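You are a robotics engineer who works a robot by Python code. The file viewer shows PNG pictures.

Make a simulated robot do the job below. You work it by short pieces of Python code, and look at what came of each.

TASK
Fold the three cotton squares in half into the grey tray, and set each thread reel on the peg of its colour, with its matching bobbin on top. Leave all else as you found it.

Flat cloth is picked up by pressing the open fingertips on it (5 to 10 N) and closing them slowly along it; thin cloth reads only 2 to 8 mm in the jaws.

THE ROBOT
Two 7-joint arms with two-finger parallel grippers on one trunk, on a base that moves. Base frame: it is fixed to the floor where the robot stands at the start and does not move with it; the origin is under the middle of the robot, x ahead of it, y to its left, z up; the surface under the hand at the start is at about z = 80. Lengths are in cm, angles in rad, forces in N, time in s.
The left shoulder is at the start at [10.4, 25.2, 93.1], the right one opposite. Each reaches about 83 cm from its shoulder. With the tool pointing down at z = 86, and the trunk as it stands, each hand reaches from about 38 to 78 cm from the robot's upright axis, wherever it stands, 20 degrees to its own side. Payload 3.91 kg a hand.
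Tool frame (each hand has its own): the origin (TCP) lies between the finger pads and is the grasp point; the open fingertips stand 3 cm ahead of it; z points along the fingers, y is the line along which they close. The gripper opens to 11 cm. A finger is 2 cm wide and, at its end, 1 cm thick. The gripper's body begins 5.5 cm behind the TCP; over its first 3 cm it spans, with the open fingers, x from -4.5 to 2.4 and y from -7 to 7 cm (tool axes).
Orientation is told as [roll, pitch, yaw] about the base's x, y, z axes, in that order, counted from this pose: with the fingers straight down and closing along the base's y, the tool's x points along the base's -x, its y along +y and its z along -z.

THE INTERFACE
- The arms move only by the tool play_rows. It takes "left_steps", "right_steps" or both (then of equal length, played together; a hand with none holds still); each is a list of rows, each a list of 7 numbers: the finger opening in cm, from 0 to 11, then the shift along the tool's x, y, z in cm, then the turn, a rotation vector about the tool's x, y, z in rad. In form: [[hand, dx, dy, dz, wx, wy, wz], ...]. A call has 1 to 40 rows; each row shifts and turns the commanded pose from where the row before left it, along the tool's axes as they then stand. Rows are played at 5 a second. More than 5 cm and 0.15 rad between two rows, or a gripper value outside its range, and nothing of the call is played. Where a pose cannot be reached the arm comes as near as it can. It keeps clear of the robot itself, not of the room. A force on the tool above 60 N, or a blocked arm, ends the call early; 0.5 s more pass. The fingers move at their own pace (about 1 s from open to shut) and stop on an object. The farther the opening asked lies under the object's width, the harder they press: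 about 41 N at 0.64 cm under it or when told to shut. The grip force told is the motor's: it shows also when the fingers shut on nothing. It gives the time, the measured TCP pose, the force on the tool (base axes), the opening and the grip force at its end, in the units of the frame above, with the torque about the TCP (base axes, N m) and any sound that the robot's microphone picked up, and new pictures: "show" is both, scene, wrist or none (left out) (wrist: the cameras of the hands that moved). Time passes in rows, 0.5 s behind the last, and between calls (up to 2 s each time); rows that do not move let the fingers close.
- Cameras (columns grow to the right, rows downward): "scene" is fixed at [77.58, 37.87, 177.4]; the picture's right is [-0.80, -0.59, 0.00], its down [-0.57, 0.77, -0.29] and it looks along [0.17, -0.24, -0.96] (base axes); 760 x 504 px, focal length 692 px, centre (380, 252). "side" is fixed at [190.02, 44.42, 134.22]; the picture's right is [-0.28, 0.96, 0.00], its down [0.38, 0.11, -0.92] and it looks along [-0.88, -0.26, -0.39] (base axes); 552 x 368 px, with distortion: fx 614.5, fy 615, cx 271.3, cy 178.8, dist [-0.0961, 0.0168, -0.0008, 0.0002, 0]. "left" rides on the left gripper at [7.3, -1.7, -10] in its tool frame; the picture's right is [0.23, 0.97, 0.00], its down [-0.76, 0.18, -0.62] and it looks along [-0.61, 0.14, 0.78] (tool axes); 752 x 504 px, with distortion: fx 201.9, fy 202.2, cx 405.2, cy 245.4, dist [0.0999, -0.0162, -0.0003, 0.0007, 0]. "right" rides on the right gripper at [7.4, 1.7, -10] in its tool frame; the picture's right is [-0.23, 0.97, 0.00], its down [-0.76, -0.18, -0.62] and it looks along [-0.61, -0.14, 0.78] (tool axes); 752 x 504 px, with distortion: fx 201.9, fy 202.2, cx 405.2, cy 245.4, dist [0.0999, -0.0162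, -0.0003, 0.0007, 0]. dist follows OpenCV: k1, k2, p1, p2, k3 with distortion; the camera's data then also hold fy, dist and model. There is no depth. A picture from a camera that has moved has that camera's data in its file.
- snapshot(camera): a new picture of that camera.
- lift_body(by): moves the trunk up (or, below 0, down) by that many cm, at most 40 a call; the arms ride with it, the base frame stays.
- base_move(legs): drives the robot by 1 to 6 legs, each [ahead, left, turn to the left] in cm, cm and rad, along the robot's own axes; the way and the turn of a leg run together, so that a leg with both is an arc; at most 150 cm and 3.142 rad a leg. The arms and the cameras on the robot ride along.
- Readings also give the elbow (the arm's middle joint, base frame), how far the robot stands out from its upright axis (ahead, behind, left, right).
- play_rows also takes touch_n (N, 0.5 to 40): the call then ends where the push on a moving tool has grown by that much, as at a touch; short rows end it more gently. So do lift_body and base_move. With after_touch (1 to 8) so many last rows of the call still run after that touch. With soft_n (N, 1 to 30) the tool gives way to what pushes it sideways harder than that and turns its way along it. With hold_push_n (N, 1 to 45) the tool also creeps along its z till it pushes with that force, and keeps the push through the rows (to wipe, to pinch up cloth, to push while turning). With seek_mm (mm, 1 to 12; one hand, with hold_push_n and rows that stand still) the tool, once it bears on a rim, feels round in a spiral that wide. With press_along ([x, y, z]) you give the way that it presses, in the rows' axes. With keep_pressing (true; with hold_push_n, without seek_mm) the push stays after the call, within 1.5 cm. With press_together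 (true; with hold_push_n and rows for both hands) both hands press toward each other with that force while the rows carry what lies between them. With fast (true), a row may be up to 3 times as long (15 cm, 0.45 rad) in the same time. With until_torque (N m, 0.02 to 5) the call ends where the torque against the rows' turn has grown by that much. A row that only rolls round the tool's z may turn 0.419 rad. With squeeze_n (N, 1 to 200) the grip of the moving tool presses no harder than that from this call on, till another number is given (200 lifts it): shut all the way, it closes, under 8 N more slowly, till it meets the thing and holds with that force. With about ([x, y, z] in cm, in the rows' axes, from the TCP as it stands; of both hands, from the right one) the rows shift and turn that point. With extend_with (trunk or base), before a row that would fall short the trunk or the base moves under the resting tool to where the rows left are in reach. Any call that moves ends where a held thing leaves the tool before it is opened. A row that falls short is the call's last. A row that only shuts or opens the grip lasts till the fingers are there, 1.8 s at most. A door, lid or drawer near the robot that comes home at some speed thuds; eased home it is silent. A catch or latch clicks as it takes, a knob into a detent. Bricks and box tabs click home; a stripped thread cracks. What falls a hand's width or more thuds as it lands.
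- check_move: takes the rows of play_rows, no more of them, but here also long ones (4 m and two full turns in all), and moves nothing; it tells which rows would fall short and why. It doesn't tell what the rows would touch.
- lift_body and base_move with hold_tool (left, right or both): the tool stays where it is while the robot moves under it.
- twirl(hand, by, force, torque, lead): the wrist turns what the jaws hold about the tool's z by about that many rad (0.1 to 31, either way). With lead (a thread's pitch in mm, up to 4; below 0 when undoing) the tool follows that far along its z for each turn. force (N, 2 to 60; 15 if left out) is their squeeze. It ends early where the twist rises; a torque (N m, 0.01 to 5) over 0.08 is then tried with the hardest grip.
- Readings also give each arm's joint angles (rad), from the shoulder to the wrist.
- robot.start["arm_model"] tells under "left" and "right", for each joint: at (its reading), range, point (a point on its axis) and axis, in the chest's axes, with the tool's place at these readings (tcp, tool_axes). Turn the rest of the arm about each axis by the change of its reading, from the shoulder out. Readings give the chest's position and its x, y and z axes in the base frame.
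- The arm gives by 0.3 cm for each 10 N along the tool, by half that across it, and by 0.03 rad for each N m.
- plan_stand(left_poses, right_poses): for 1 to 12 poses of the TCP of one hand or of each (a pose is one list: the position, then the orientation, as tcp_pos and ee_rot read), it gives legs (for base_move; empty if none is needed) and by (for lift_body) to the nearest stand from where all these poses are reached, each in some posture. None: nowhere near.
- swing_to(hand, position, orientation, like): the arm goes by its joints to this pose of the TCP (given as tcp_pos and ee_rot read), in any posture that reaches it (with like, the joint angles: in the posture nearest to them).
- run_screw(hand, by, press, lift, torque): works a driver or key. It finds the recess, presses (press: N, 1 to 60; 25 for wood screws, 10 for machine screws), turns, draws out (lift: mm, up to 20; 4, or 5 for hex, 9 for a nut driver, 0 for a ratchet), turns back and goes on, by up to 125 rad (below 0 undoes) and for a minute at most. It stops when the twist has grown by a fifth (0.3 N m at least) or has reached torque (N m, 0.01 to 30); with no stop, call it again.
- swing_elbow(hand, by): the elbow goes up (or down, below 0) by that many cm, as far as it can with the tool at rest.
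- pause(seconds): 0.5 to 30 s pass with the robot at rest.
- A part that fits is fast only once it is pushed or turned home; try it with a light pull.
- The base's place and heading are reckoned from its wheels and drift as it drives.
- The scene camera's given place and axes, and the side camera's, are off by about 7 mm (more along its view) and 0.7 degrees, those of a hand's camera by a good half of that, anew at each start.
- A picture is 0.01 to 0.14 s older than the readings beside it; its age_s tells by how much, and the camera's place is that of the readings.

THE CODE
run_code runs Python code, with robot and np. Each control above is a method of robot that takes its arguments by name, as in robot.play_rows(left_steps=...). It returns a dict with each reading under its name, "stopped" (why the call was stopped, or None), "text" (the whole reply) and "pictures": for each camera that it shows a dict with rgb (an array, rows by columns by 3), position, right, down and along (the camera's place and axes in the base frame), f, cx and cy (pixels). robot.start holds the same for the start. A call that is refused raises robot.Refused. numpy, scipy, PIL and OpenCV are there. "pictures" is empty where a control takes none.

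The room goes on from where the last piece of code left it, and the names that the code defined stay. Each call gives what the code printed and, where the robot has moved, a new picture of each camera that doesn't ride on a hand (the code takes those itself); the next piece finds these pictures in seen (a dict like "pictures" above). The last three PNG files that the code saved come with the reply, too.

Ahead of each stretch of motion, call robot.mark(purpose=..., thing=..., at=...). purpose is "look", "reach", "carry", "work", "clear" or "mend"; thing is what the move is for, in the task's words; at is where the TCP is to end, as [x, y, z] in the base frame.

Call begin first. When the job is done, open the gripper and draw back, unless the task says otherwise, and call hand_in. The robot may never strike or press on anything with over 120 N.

Request:
begin()

```text
The code runs in /workdir/runs/start0.
clock: 0.0
left_tcp_pos: [40.48, 26.03, 96.4]
left_ee_rot: [-0.003, 0.0, 0.004]
left_wrist_force: [0.0, 0.0, 0.0]
left_wrist_torque: [0.0, 0.0, 0.0]
left_opening: 11.0
left_gripper_force: 0.1
left_joint angles: [2.8, 1.005, -1.456, 2.087, 2.131, -1.899, 1.199]
left_elbow: [27.61, 51.7, 103.88]
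right_tcp_pos: [49.95, -9.31, 99.89]
right_ee_rot: [0.005, -0.004, 0.002]
right_wrist_force: [0.0, 0.0, 0.0]
right_wrist_torque: [0.0, 0.0, 0.0]
right_opening: 11.0
right_gripper_force: 0.0
right_joint angles: [2.765, 0.417, -1.47, 1.56, -1.096, 1.857, -1.904]
right_elbow: [37.88, -36.0, 108.71]
trunk travel left (down, up): [-19.1, 32.3]
robot x, y, heading: [-0.07, 0.01, -0.002]
stands out: [55.0, 32.0, 58.0, 42.0]
chest position: [8.82, 0.01, 94.39]
chest axes: [[0.7719, 0.0, -0.6357], [0.0, 1.0, 0.0], [0.6357, 0.0, 0.7719]]
at 0 s; pictures: scene, side
```

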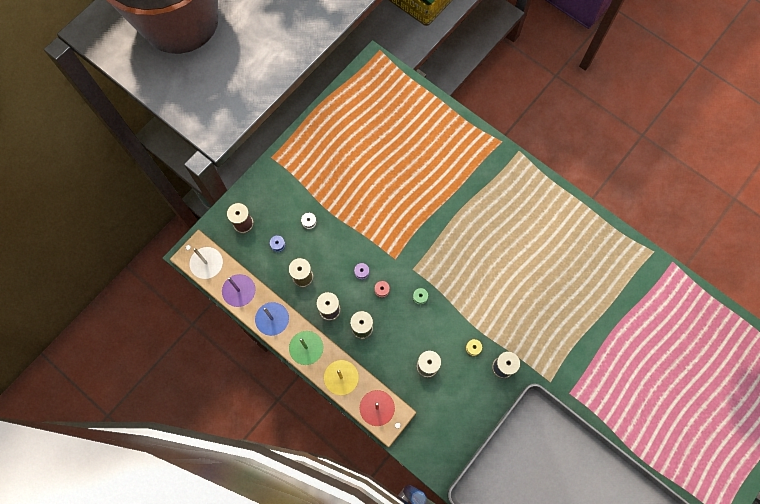

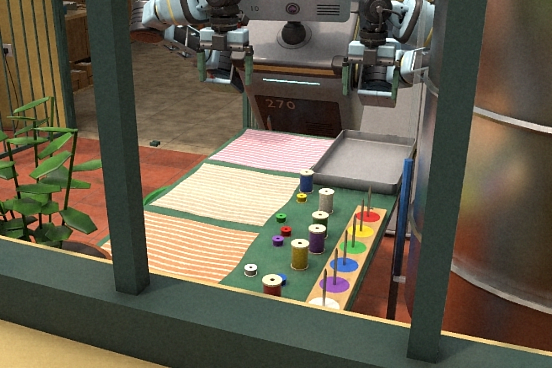

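```python
import numpy as np, cv2, json
from PIL import Image
print(robot.start.keys())
for k,v in robot.start.items():
    if k not in ('pictures','text'): print(k, v)
P={}
for c in ['scene','side','left','right']:
    r=robot.snapshot(camera=c)
    p=r['pictures'][c]; P[c]=p
    print(c,{k:v for k,v in p.items() if k!='rgb'})
def save(p,name,s=2,box=None):
    im=Image.fromarray(np.asarray(p['rgb'] if isinstance(p,dict) else p).astype(np.uint8))
    if box: im=im.crop(box)
    im=im.resize((int(im.width*s),int(im.height*s)),Image.LANCZOS); im.save(name)
save(P['scene'],'scene.png');save(P['left'],'left.png');save(P['right'],'right.png')
```

```text
dict_keys(['stopped', 'text', 'clock', 'left_tcp_pos', 'left_ee_rot', 'left_wrist_force', 'left_wrist_torque', 'left_opening', 'left_gripper_force', 'left_joint angles', 'left_elbow', 'right_tcp_pos', 'right_ee_rot', 'right_wrist_force', 'right_wrist_torque', 'right_opening', 'right_gripper_force', 'right_joint angles', 'right_elbow', 'trunk travel left (down, up)', 'robot x, y, heading', 'stands out', 'chest position', 'chest axes', 'pictures', 'arm_model'])
stopped None
clock 0.0
left_tcp_pos [40.48, 26.03, 96.4]
left_ee_rot [-0.003, 0.0, 0.004]
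left_wrist_force [0.0, 0.0, 0.0]
left_wrist_torque [0.0, 0.0, 0.0]
left_opening 11.0
left_gripper_force 0.1
left_joint angles [2.8, 1.005, -1.456, 2.087, 2.131, -1.899, 1.199]
left_elbow [27.61, 51.7, 103.88]
right_tcp_pos [49.95, -9.31, 99.89]
right_ee_rot [0.005, -0.004, 0.002]
right_wrist_force [0.0, 0.0, 0.0]
right_wrist_torque [0.0, 0.0, 0.0]
right_opening 11.0
right_gripper_force 0.0
right_joint angles [2.765, 0.417, -1.47, 1.56, -1.096, 1.857, -1.904]
right_elbow [37.88, -36.0, 108.71]
trunk travel left (down, up) [-19.1, 32.3]
robot x, y, heading [-0.07, 0.01, -0.002]
stands out [55.0, 32.0, 58.0, 42.0]
chest position [8.82, 0.01, 94.39]
chest axes [[0.7719, 0.0, -0.6357], [0.0, 1.0, 0.0], [0.6357, 0.0, 0.7719]]
arm_model {'left': {'at': [2.80038, 1.00583, -1.45578, 2.08741, 2.13157, -1.89874, 1.19869], 'range': [[-1.15192, 2.96706], [-0.40143, 2.56563], [-2.56563, 2.56563], [0.03491, 2.51327], [-2.86234, 2.86234], [-2.00713, 2.00713], [-3.00197, 3.00197]], 'point': [[2.0, 18.2, 0.0], [2.0, 25.2, 0.0], [3.79, 33.63, 5.04], [8.48, 51.71, 19.28], [9.81, 44.48, 26.46], [11.1, 26.11, 36.31], [14.59, 26.09, 32.06]], 'axis': [[0.0, -1.0, 0.0], [-0.9423, 0.0, 0.3347], [-0.1792, -0.8446, -0.5045], [0.9686, -0.0615, -0.2411], [-0.0616, 0.8796, -0.4717], [-0.7192, -0.3668, -0.59], [-0.6353, 0.0035, 0.7723]], 'slides': [False, False, False, False, False, False, False], 'tcp': [23.17, 26.04, 21.64], 'tool_axes': [[-0.7723, -0.0035, -0.6353], [-0.0005, 1.0, -0.0049], [0.6353, -0.0035, -0.7723]]}, 'right': {'at': [2.76495, 0.41731, -1.46904, 1.56015, -1.09642, 1.8579, -1.90468], 'range': [[-1.15192, 2.96706], [-0.40143, 2.56563], [-2.56563, 2.56563], [0.03491, 2.51327], [-2.86234, 2.86234], [-2.00713, 2.00713], [-3.00197, 3.00197]], 'point': [[2.0, -18.2, 0.0], [2.0, -25.2, 0.0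], [5.36, -29.25, 8.49], [13.35, -35.96, 29.53], [14.92, -28.31, 36.21], [16.12, -9.4, 45.01], [19.64, -9.38, 40.78]], 'axis': [[0.0, -1.0, 0.0], [0.9299, 0.0, -0.3678], [0.3362, -0.4053, 0.8501], [-0.9402, -0.0929, 0.3276], [0.0574, 0.9051, 0.4214], [-0.728, 0.3268, -0.6027], [0.6389, 0.0048, -0.7693]], 'slides': [False, False, False, False, False, False, False], 'tcp': [28.26, -9.31, 30.39], 'tool_axes': [[-0.7693, -0.001, -0.6389], [-0.0038, 1.0, 0.003], [0.6389, 0.0048, -0.7693]]}}
scene {'position': array([ 77.58,  37.87, 177.4 ]), 'right': array([-0.8049, -0.5935,  0.    ]), 'down': array([-0.5673,  0.7693, -0.2938]), 'along': array([ 0.1743, -0.2364, -0.9559]), 'f': 692.4, 'cx': 380.0, 'cy': 252.0, 'age_s': 0.116}
side {'position': array([190.02,  44.42, 134.22]), 'right': array([-0.2776,  0.9607,  0.    ]), 'down': array([ 0.3761,  0.1087, -0.9202]), 'along': array([-0.884 , -0.2554, -0.3915]), 'f': 614.5, 'cx': 271.3, 'cy': 178.8, 'fy': 615.0, 'dist': array([-0.0961,  0.0168, -0.0008,  0.0002,  0.    ]), 'model': 'radial', 'age_s': 0.087}
left {'position': array([ 33.15,  24.34, 106.54]), 'right': array([-0.2312,  0.9728, -0.0034]), 'down': array([0.7618, 0.1832, 0.6213]), 'along': array([ 0.6051,  0.1411, -0.7836]), 'f': 201.9, 'cx': 405.2, 'cy': 245.4, 'fy': 202.2, 'dist': array([ 0.0999, -0.0162, -0.0003,  0.0007,  0.    ]), 'model': 'radial', 'age_s': 0.024}
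right {'position': array([ 42.61,  -7.78, 109.94]), 'right': array([0.2255, 0.9743, 0.005 ]), 'down': array([ 0.76  , -0.1791,  0.6248]), 'along': array([ 0.6096, -0.137 , -0.7808]), 'f': 201.9, 'cx': 405.2, 'cy': 245.4, 'fy': 202.2, 'dist': array([ 0.0999, -0.0162, -0.0003,  0.0007,  0.    ]), 'model': 'radial', 'age_s': 0.049}
at 0 s; pictures: scene.png, left.png, right.png
```

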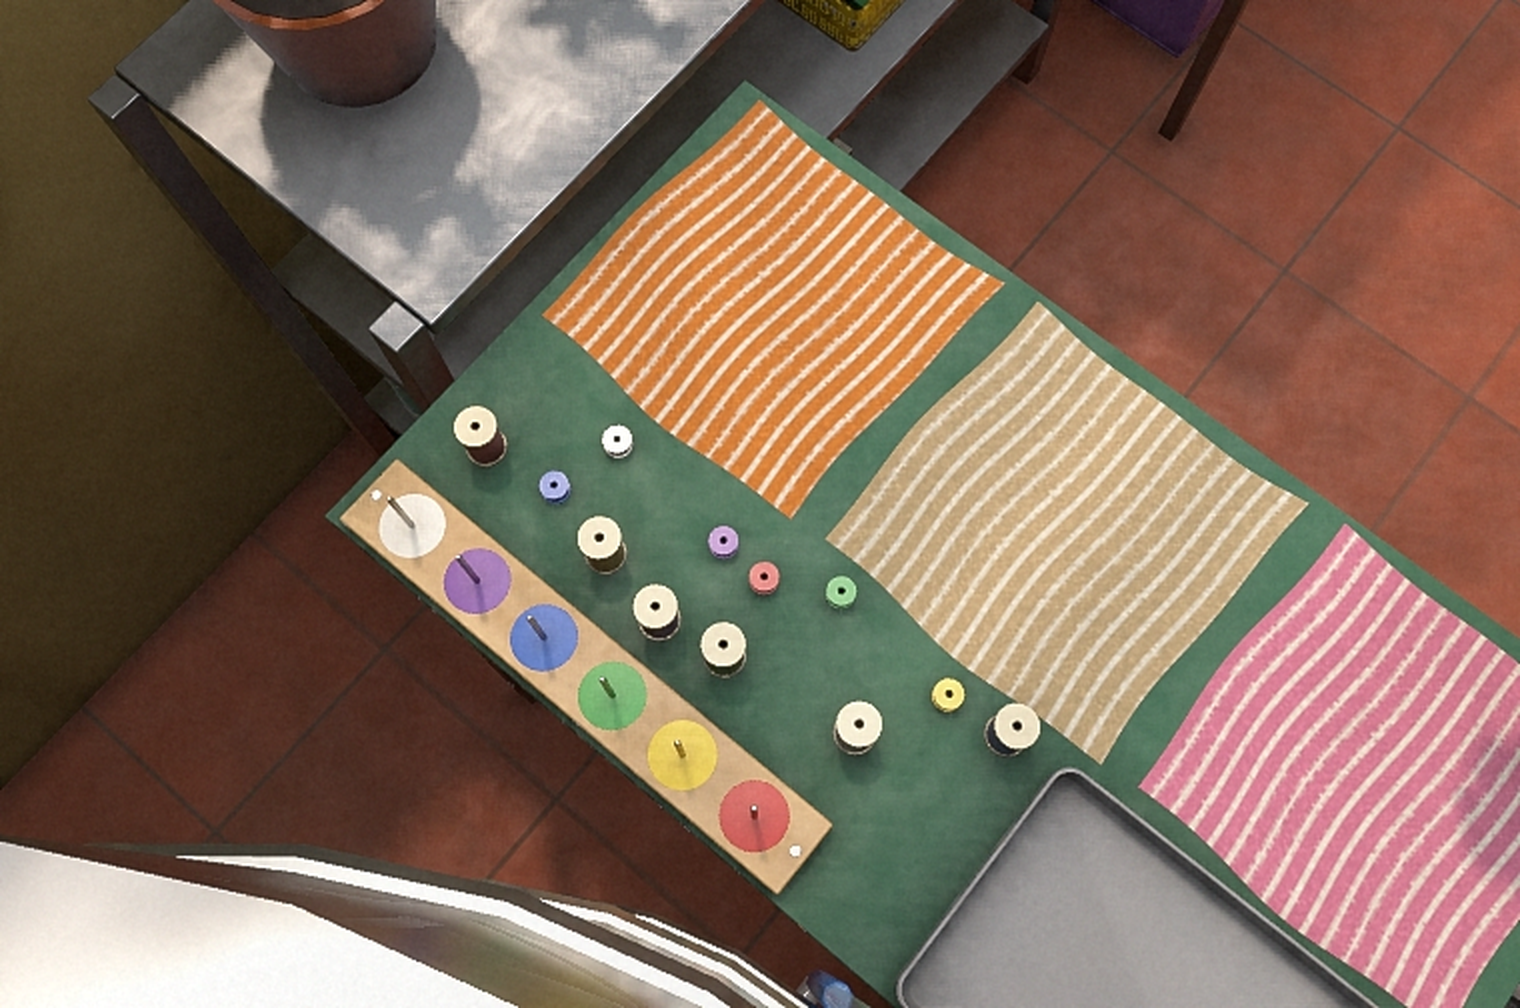

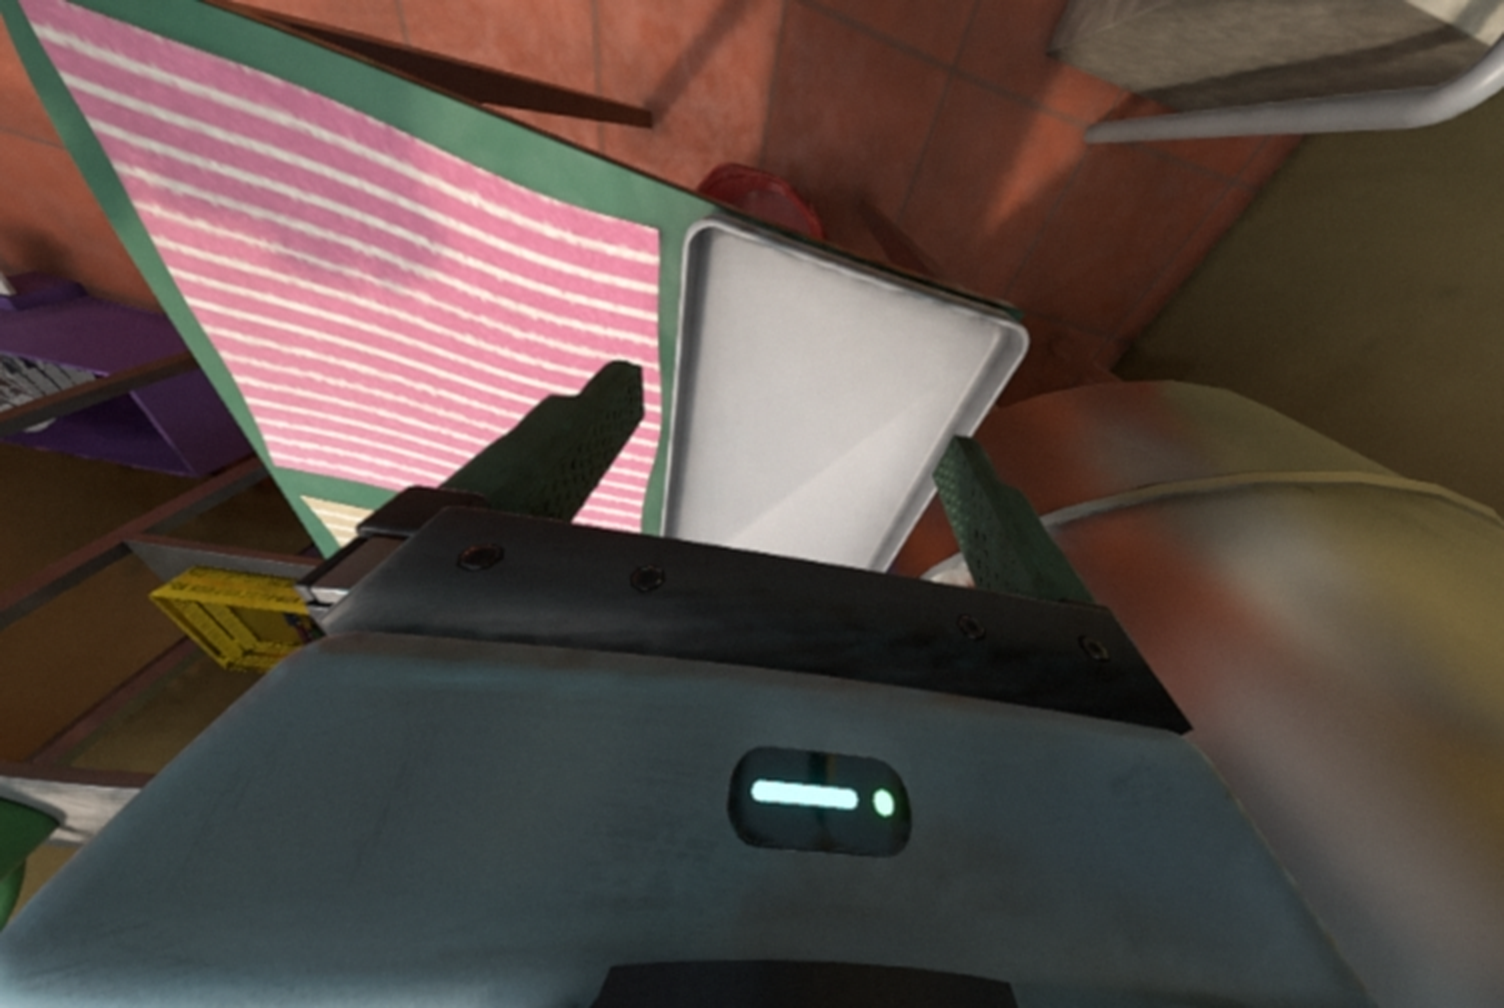

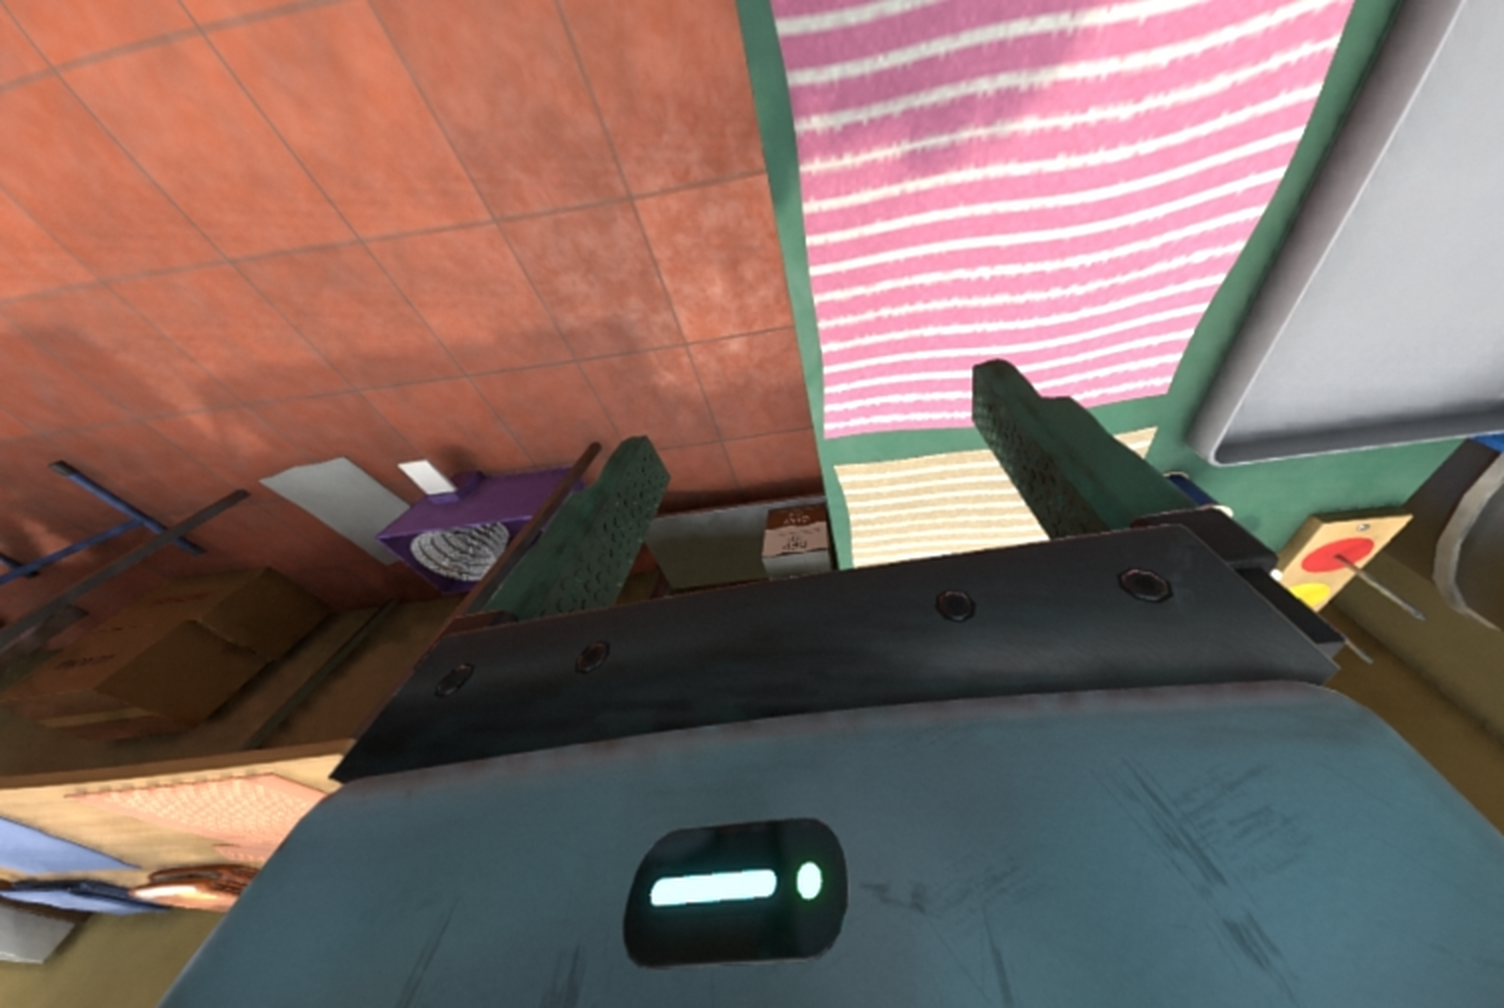

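```python
def Kd(p):
    K=np.array([[p['f'],0,p['cx']],[0,p.get('fy',p['f']),p['cy']],[0,0,1.]])
    return K, np.array(p.get('dist',np.zeros(5)),float)
def Rc(p): 
    R=np.array([p['right'],p['down'],p['along']],float)
    u,s,vt=np.linalg.svd(R); return u@vt
def proj(p,X):
    X=np.atleast_2d(np.asarray(X,float)); c=(X-np.array(p['position']))@Rc(p).T
    K,d=Kd(p); x=c[:,0]/c[:,2]; y=c[:,1]/c[:,2]; r2=x*x+y*y
    f=1+d[0]*r2+d[1]*r2*r2+d[4]*r2**3
    xd=x*f+2*d[2]*x*y+d[3]*(r2+2*x*x); yd=y*f+d[2]*(r2+2*y*y)+2*d[3]*x*y
    uv=np.stack([K[0,0]*xd+K[0,2],K[1,1]*yd+K[1,2]],1)
    bad=(c[:,2]<=0)|(r2>5.0)
    uv[bad]=-1e4
    return uv
def ray(p,uv):
    K,d=Kd(p)
    n=cv2.undistortPointsIter(np.array([[uv]],float),K,d,None,None,(3,100,1e-9))[0,0]
    v=Rc(p).T@np.array([n[0],n[1],1]); return v/np.linalg.norm(v)
def onz(p,uv,z):
    v=ray(p,uv); o=np.array(p['position']); return o+v*(z-o[2])/v[2]
def tri(*obs):
    A=np.zeros((3,3));b=np.zeros(3)
    for p,uv in obs:
        v=ray(p,uv);M=np.eye(3)-np.outer(v,v);A+=M;b+=M@np.array(p['position'])
    X=np.linalg.solve(A,b)
    return X,[np.round(proj(p,X)[0]-uv,1) for p,uv in obs]
def ortho(p,z,x0,x1,y0,y1,s=10,grid=10):
    # picture: columns = x growing right, rows = y growing upward
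    xs=np.arange(x0,x1,1/s); ys=np.arange(y1,y0,-1/s)
    XX,YY=np.meshgrid(xs,ys); uv=proj(p,np.stack([XX.ravel(),YY.ravel(),np.full(XX.size,z)],1)).astype(np.float32)
    im=cv2.remap(np.asarray(p['rgb']).astype(np.uint8),uv[:,0].reshape(XX.shape),uv[:,1].reshape(XX.shape),cv2.INTER_CUBIC)
    if grid:
        ov=im.copy()
        for x in np.arange(np.ceil(x0/grid)*grid,x1,grid):
            c=int(round((x-x0)*s)); cv2.line(ov,(c,0),(c,im.shape[0]),(0,255,255),1); cv2.putText(im,'%g'%x,(c+2,12),0,0.45,(255,255,0),1);cv2.putText(ov,'%g'%x,(c+2,12),0,0.45,(255,255,0),1)
        for y in np.arange(np.ceil(y0/grid)*grid,y1,grid):
            r=int(round((y1-y)*s)); cv2.line(ov,(0,r),(im.shape[1],r),(0,255,255),1); cv2.putText(im,'%g'%y,(2,r-2),0,0.45,(255,255,0),1);cv2.putText(ov,'%g'%y,(2,r-2),0,0.45,(255,255,0),1)
        im=cv2.addWeighted(im,0.6,ov,0.4,0)
    return im
Image.fromarray(ortho(P['scene'],80,20,160,-50,65)).save('o1.png')
Image.fromarray(ortho(P['left'],80,15,100,-30,55,s=12)).save('o2.png')
save(P['side'],'side.png',3)
```

```text
at 0 s; pictures: o1.png, o2.png, side.png
```

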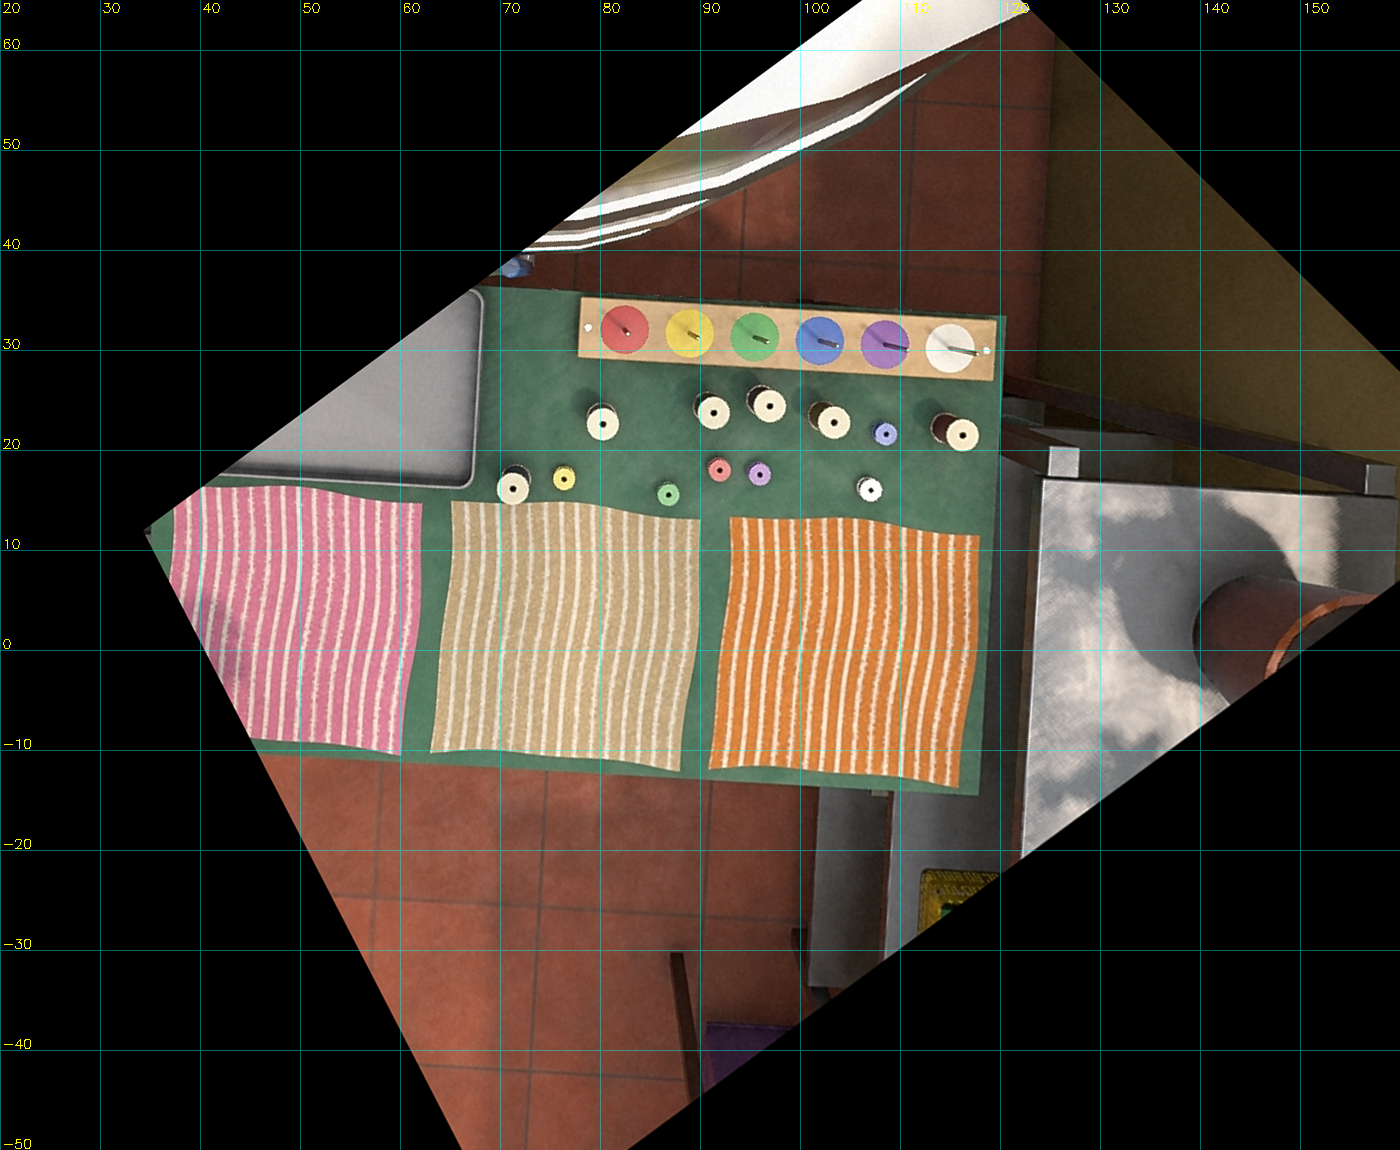

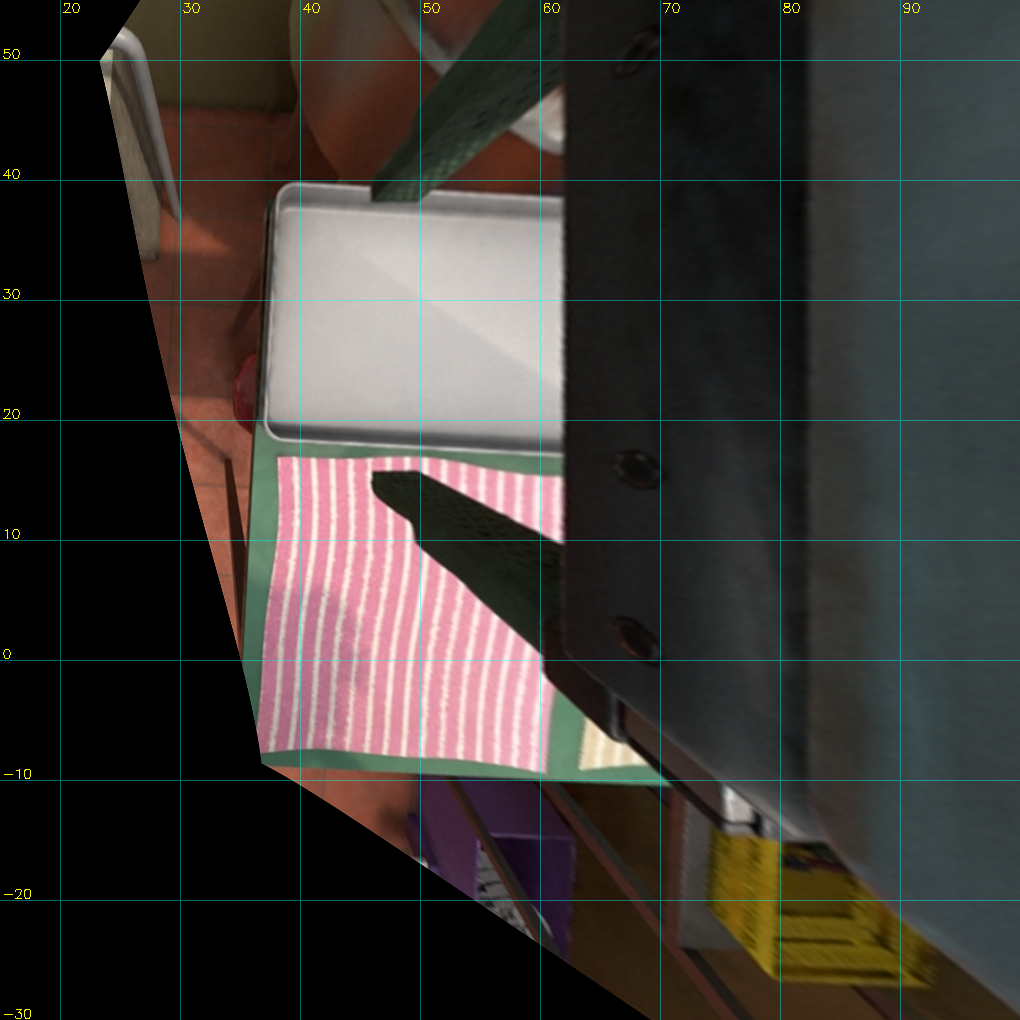

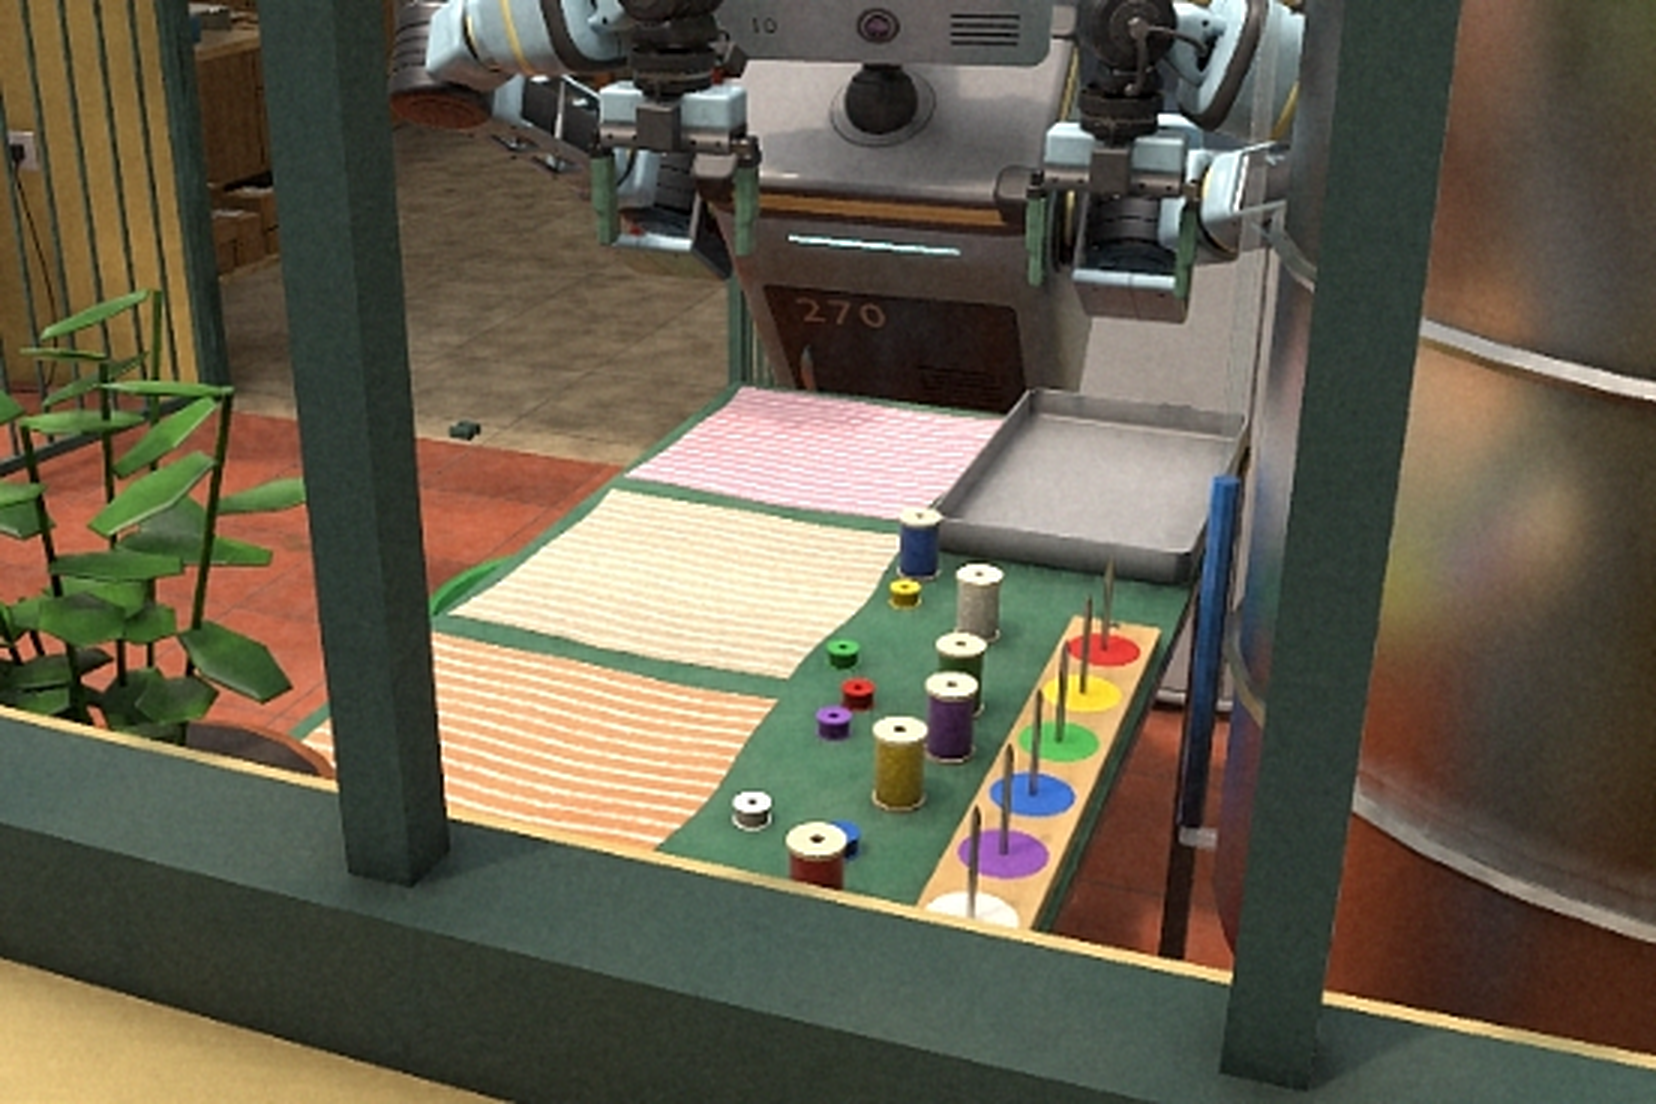

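```python
Image.fromarray(ortho(P['right'],0,-30,200,-220,40,s=4,grid=20)).save('o1.png')
Image.fromarray(ortho(P['left'],0,-40,160,-120,130,s=4,grid=20)).save('o2.png')
a=ortho(P['scene'],0,-20,180,-160,80,s=4,grid=20); b=ortho(P['side'],0,-220,100,-200,40,s=4,grid=20)
Image.fromarray(np.hstack([b,a])).save('o3.png')
```

```text
at 0 s; pictures: o1.png, o2.png
```

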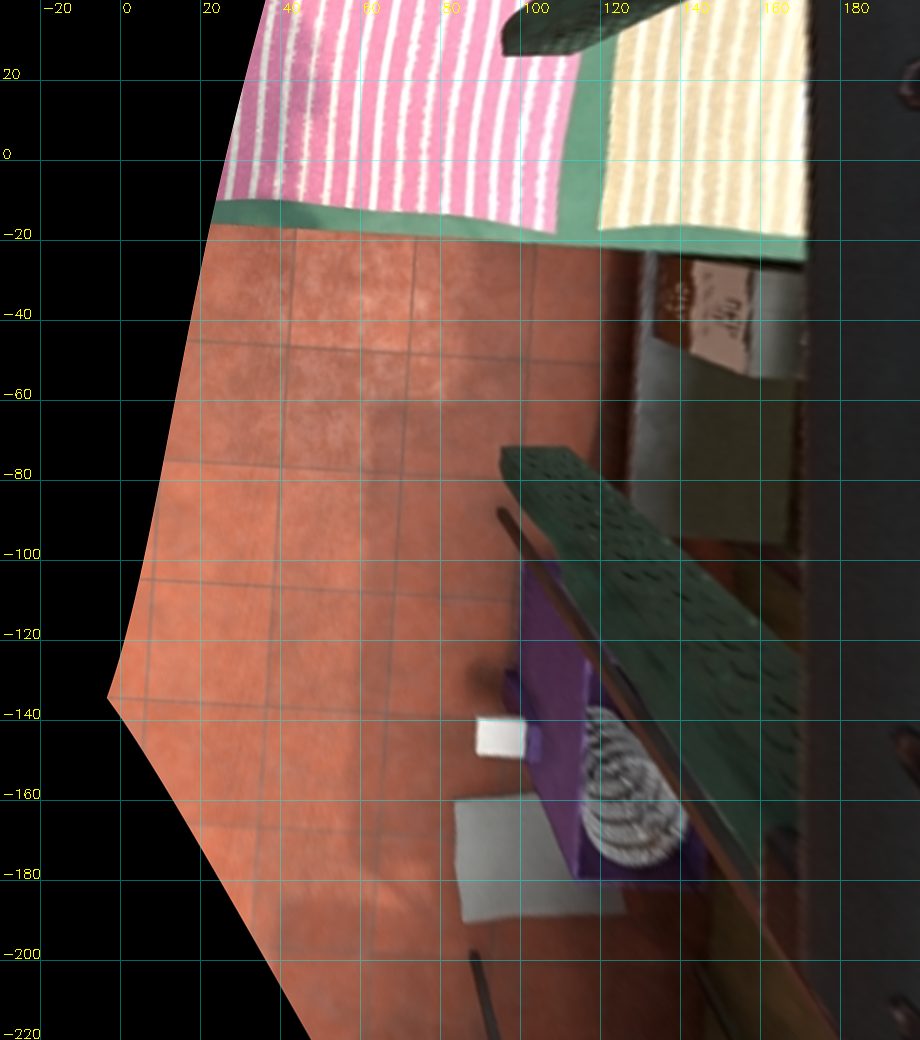

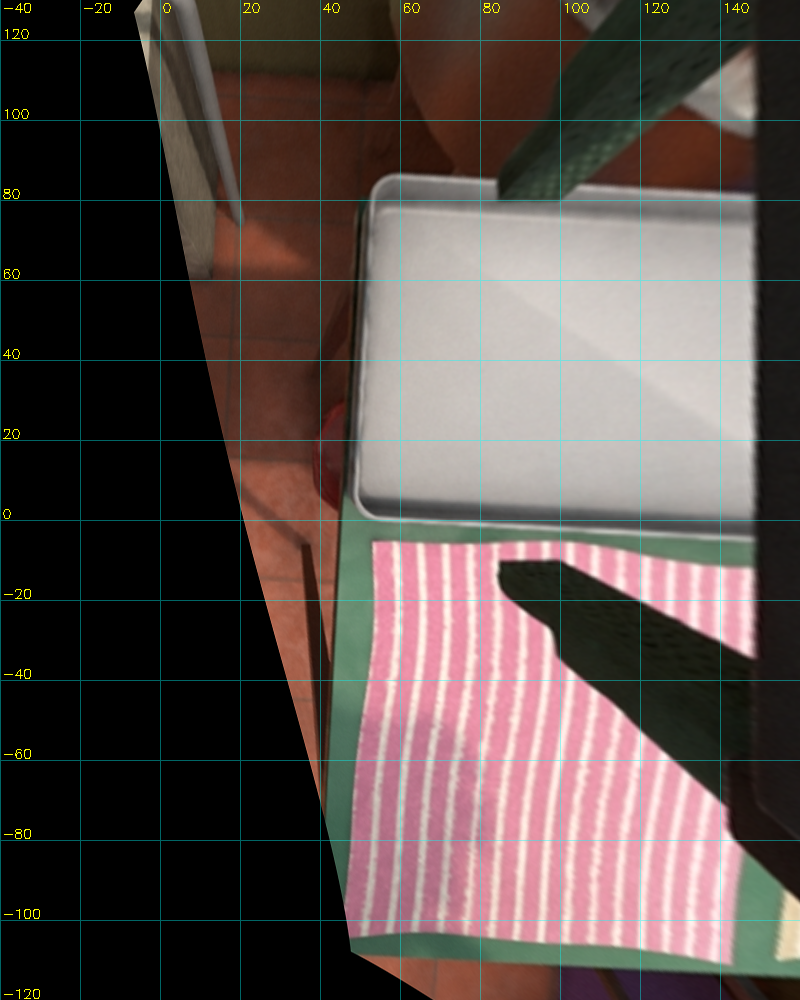

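```python
Image.fromarray(b).save('o1.png'); Image.fromarray(a).save('o2.png')
print(onz(P['side'],(155,195),0),onz(P['side'],(155,195),25), onz(P['side'],(155,143),0))
print(robot.plan_stand(right_poses=[[115,30,88,0,0,1.57],[82,32,88,0,0,1.57]]))
print(robot.plan_stand(left_poses=[[44,32,95,0,0,1.57],[41,4,83,0,0,1.57]],right_poses=[[62,32,95,0,0,1.57],[58,4,83,0,0,1.57]]))
```

```text
[-75.07118713 -95.99159297   0.        ] [-25.69494158 -69.83833843  25.        ] [-149.04224064 -132.12972303    0.        ]
{'stopped': None, 'text': 'legs: [[67.5, -22.5, 0.0], [0.0, 0.0, 1.571]]\nby: 10.0', 'legs': [[67.5, -22.5, 0.0], [0.0, 0.0, 1.571]], 'by': 10.0, 'pictures': {}}
{'stopped': None, 'text': 'legs: [[60.0, -30.0, 0.0], [0.0, 0.0, 1.571]]\nby: 10.0', 'legs': [[60.0, -30.0, 0.0], [0.0, 0.0, 1.571]], 'by': 10.0, 'pictures': {}}
at 0 s; pictures: scene, side, o1.png, o2.png
```

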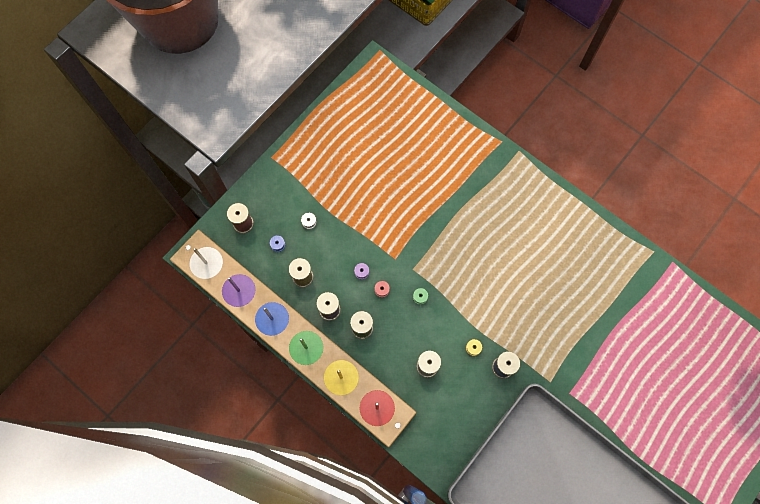

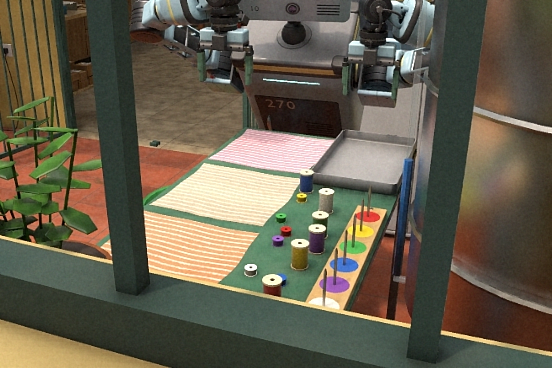

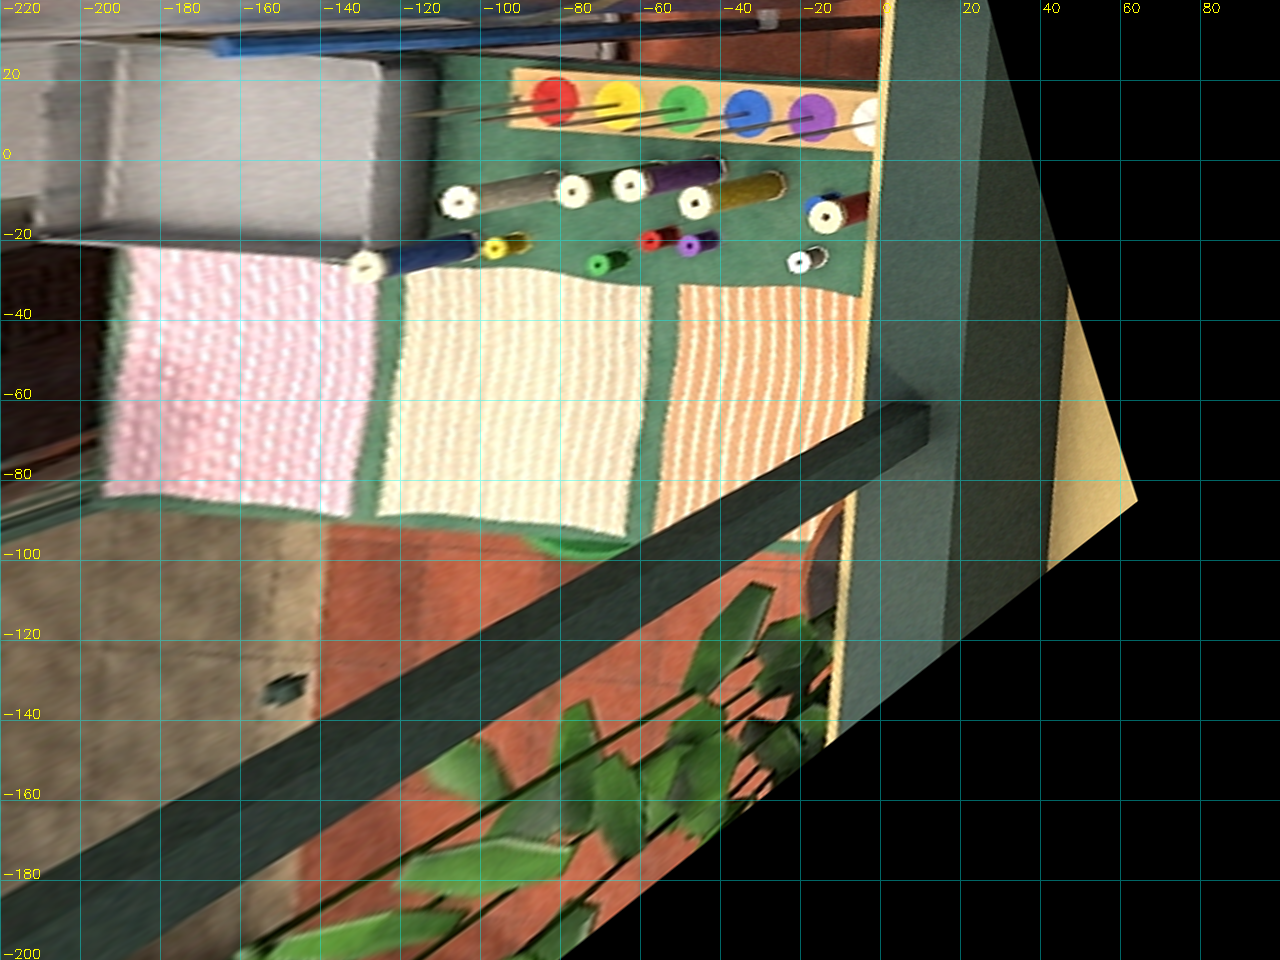

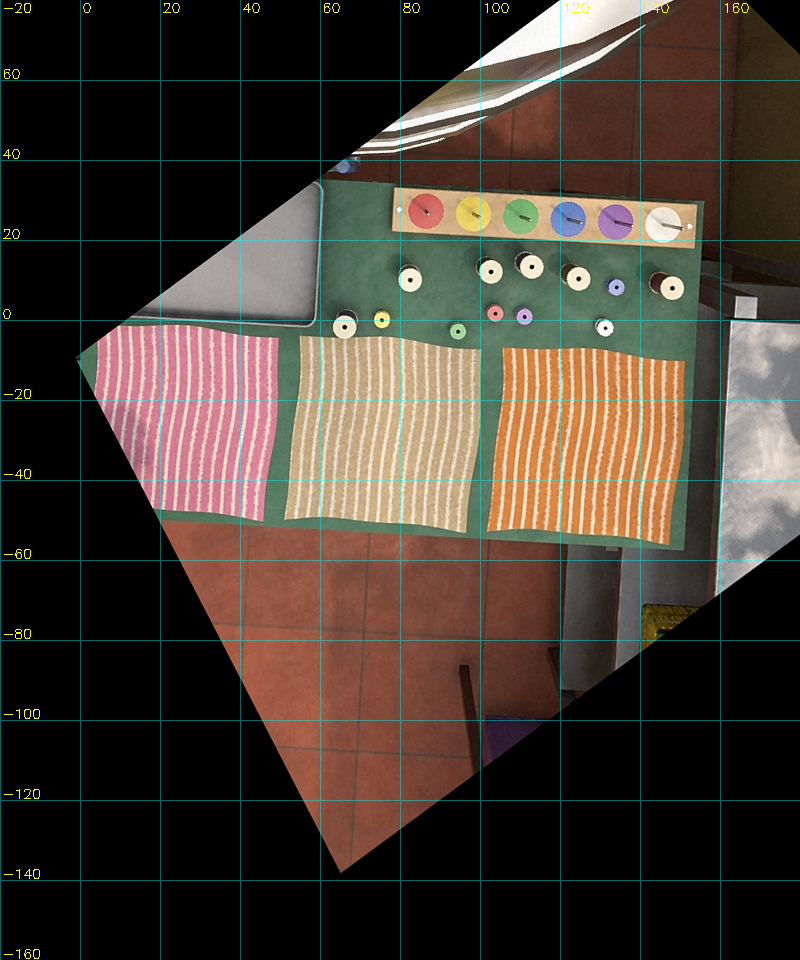

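```python
from scipy.spatial.transform import Rotation as Rot, Slerp
from scipy.interpolate import PchipInterpolator
R0=np.diag([-1.,1,-1])
def e2R(e): return Rot.from_euler('xyz',e).as_matrix()@R0
def R2e(R): return Rot.from_matrix(R@R0.T).as_euler('xyz')
S=dict(robot.start)
LOG=[]
def upd(r):
    for k,v in r.items():
        if k not in('pictures',): S[k]=v
    LOG.append({k:v for k,v in r.items() if k not in('pictures','text')})
    return r
def pose(h): return np.array(S[h+'_tcp_pos'],float), e2R(S[h+'_ee_rot'])
def st(hs=('left','right')):
    print('t',S['clock'],'stopped:',S['stopped'],'base',S['robot x, y, heading'],'chest',S['chest position'])
    for h in hs: print(' ',h,S[h+'_tcp_pos'],S[h+'_ee_rot'],'F',S[h+'_wrist_force'],'open',S[h+'_opening'],'g',S[h+'_gripper_force'],'elb',S[h+'_elbow'],'q',S[h+'_joint angles'])
def rows_from(p0,Rs0,ps,Rs,gs):
    rows=[];p=p0;R=Rs0
    for q,Q,g in zip(ps,Rs,gs):
        d=R.T@(q-p); w=Rot.from_matrix(R.T@Q).as_rotvec()
        rows.append([float(np.clip(g,0,11))]+[float(x) for x in d]+[float(x) for x in w]); p=q;R=Q
    return rows
def spline(p0,R0_,g0,wps,n=None,v=3.6,w=0.125,ease=True):
    """wps: list of (pos,R,grip). smooth path through them; returns function of s in[0,1], and the needed row count"""
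    Ps=np.array([p0]+[np.array(x[0],float) for x in wps]); Rs=[R0_]+[x[1] for x in wps]; G=np.array([g0]+[x[2] for x in wps],float)
    dt=[max(np.linalg.norm(Ps[i+1]-Ps[i])/v,Rot.from_matrix(Rs[i].T@Rs[i+1]).magnitude()/w,0.3) for i in range(len(wps))]
    return Ps,Rs,G,np.array(dt)
def sample(Ps,Rs,G,dt,n,ease=0.25):
    T=np.concatenate([[0],np.cumsum(dt)]);T/=T[-1]
    u=np.linspace(0,1,401); vel=np.minimum(1,np.minimum(u,1-u)/max(ease,1e-3)+0.25); s=np.cumsum(vel);s=(s-s[0])/(s[-1]-s[0])
    ss=np.clip(np.interp(np.arange(1,n+1)/n,u,s),0,1)
    f=PchipInterpolator(T,Ps) if len(T)>2 else (lambda t:Ps[0]+np.outer(t,Ps[1]-Ps[0]))
    return f(ss),Slerp(T,Rot.from_matrix(np.array(Rs)))(ss).as_matrix(),np.interp(ss,T,G)
GR={'left':11.,'right':11.}
def plan(left=None,right=None,v=3.8,w=0.13,n=None,ease=0.25):
    d={}
    for h,wp in (('left',left),('right',right)):
        if wp: d[h]=spline(*pose(h),GR[h],wp,v=v,w=w)
    if len(d)==2 and len(left)==len(right):
        dt=np.maximum(d['left'][3],d['right'][3]); d={h:x[:3]+(dt,) for h,x in d.items()}
    N=n or int(np.ceil(max(x[3].sum() for x in d.values())*1.15))
    while True:
        out={h+'_steps':rows_from(*pose(h),*sample(*x,N,ease)) for h,x in d.items()}
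        ok=all(np.linalg.norm(r[1:4])<4.9 and np.linalg.norm(r[4:7])<0.148 for rs in out.values() for r in rs)
        if ok: return out
        N+=1
def play(pl,**kw):
    N=len(next(iter(pl.values())))
    for i in range(0,N,40):
        r=upd(robot.play_rows(**{k:v[i:i+40] for k,v in pl.items()},**kw))
        if r['stopped']: break
    for k,v in pl.items(): GR[k[:-6]]=v[-1][0]
    return r
def chk(pl):
    r=robot.check_move(**{k:v[:40] for k,v in pl.items()}); print(len(next(iter(pl.values()))),'rows:',r['text']); return r
def snap(c): return robot.snapshot(camera=c)['pictures'][c]
# camera in the tool frame
CT={}
for h in('left','right'):
    p,R=pose(h); CT[h]=(R.T@(P[h]['position']-p),Rc(P[h])@R); print(h,CT[h])
def camat(h,p,R):
    c={k:v for k,v in P[h].items() if k!='rgb'}; c['position']=p+R@CT[h][0]; M=CT[h][1]@R.T; c['right'],c['down'],c['along']=M; return c
for yaw in(-0.5,-0.7,-0.9,-1.1):
    c=camat('right',np.array([48,-14,102.]),e2R([0,0,yaw]))
    print(yaw,np.round(proj(c,[[-75,-96,0],[-26,-70,25],[4,-54,40],[-35,-40,0],[-30,-50,30]])).tolist())
save(P['side'],'side.png',8,(120,165,220,235))
```

```text
left (array([  7.33670134,  -1.69107904, -10.13497238]), array([[ 2.27328375e-01,  9.73818052e-01,  4.60887660e-04],
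       [-7.62567260e-01,  1.78308236e-01, -6.21849940e-01],
       [-6.05650877e-01,  1.41012679e-01,  7.83136284e-01]]))
right (array([  7.29666673,   1.59505375, -10.07141788]), array([[-2.27423514e-01,  9.73795658e-01,  7.49219701e-04],
       [-7.62116234e-01, -1.77508149e-01, -6.22631274e-01],
       [-6.06182638e-01, -1.42171985e-01,  7.82515007e-01]]))
-0.5 [[-10000.0, -10000.0], [63.0, 10.0], [173.0, 72.0], [139.0, -110.0], [-10000.0, -10000.0]]
-0.7 [[15.0, 59.0], [116.0, 95.0], [204.0, 127.0], [151.0, -25.0], [68.0, 6.0]]
-0.9 [[89.0, 143.0], [167.0, 157.0], [236.0, 169.0], [176.0, 49.0], [119.0, 91.0]]
-1.1 [[156.0, 201.0], [213.0, 201.0], [266.0, 200.0], [205.0, 107.0], [169.0, 154.0]]
at 0 s; pictures: side.png
```

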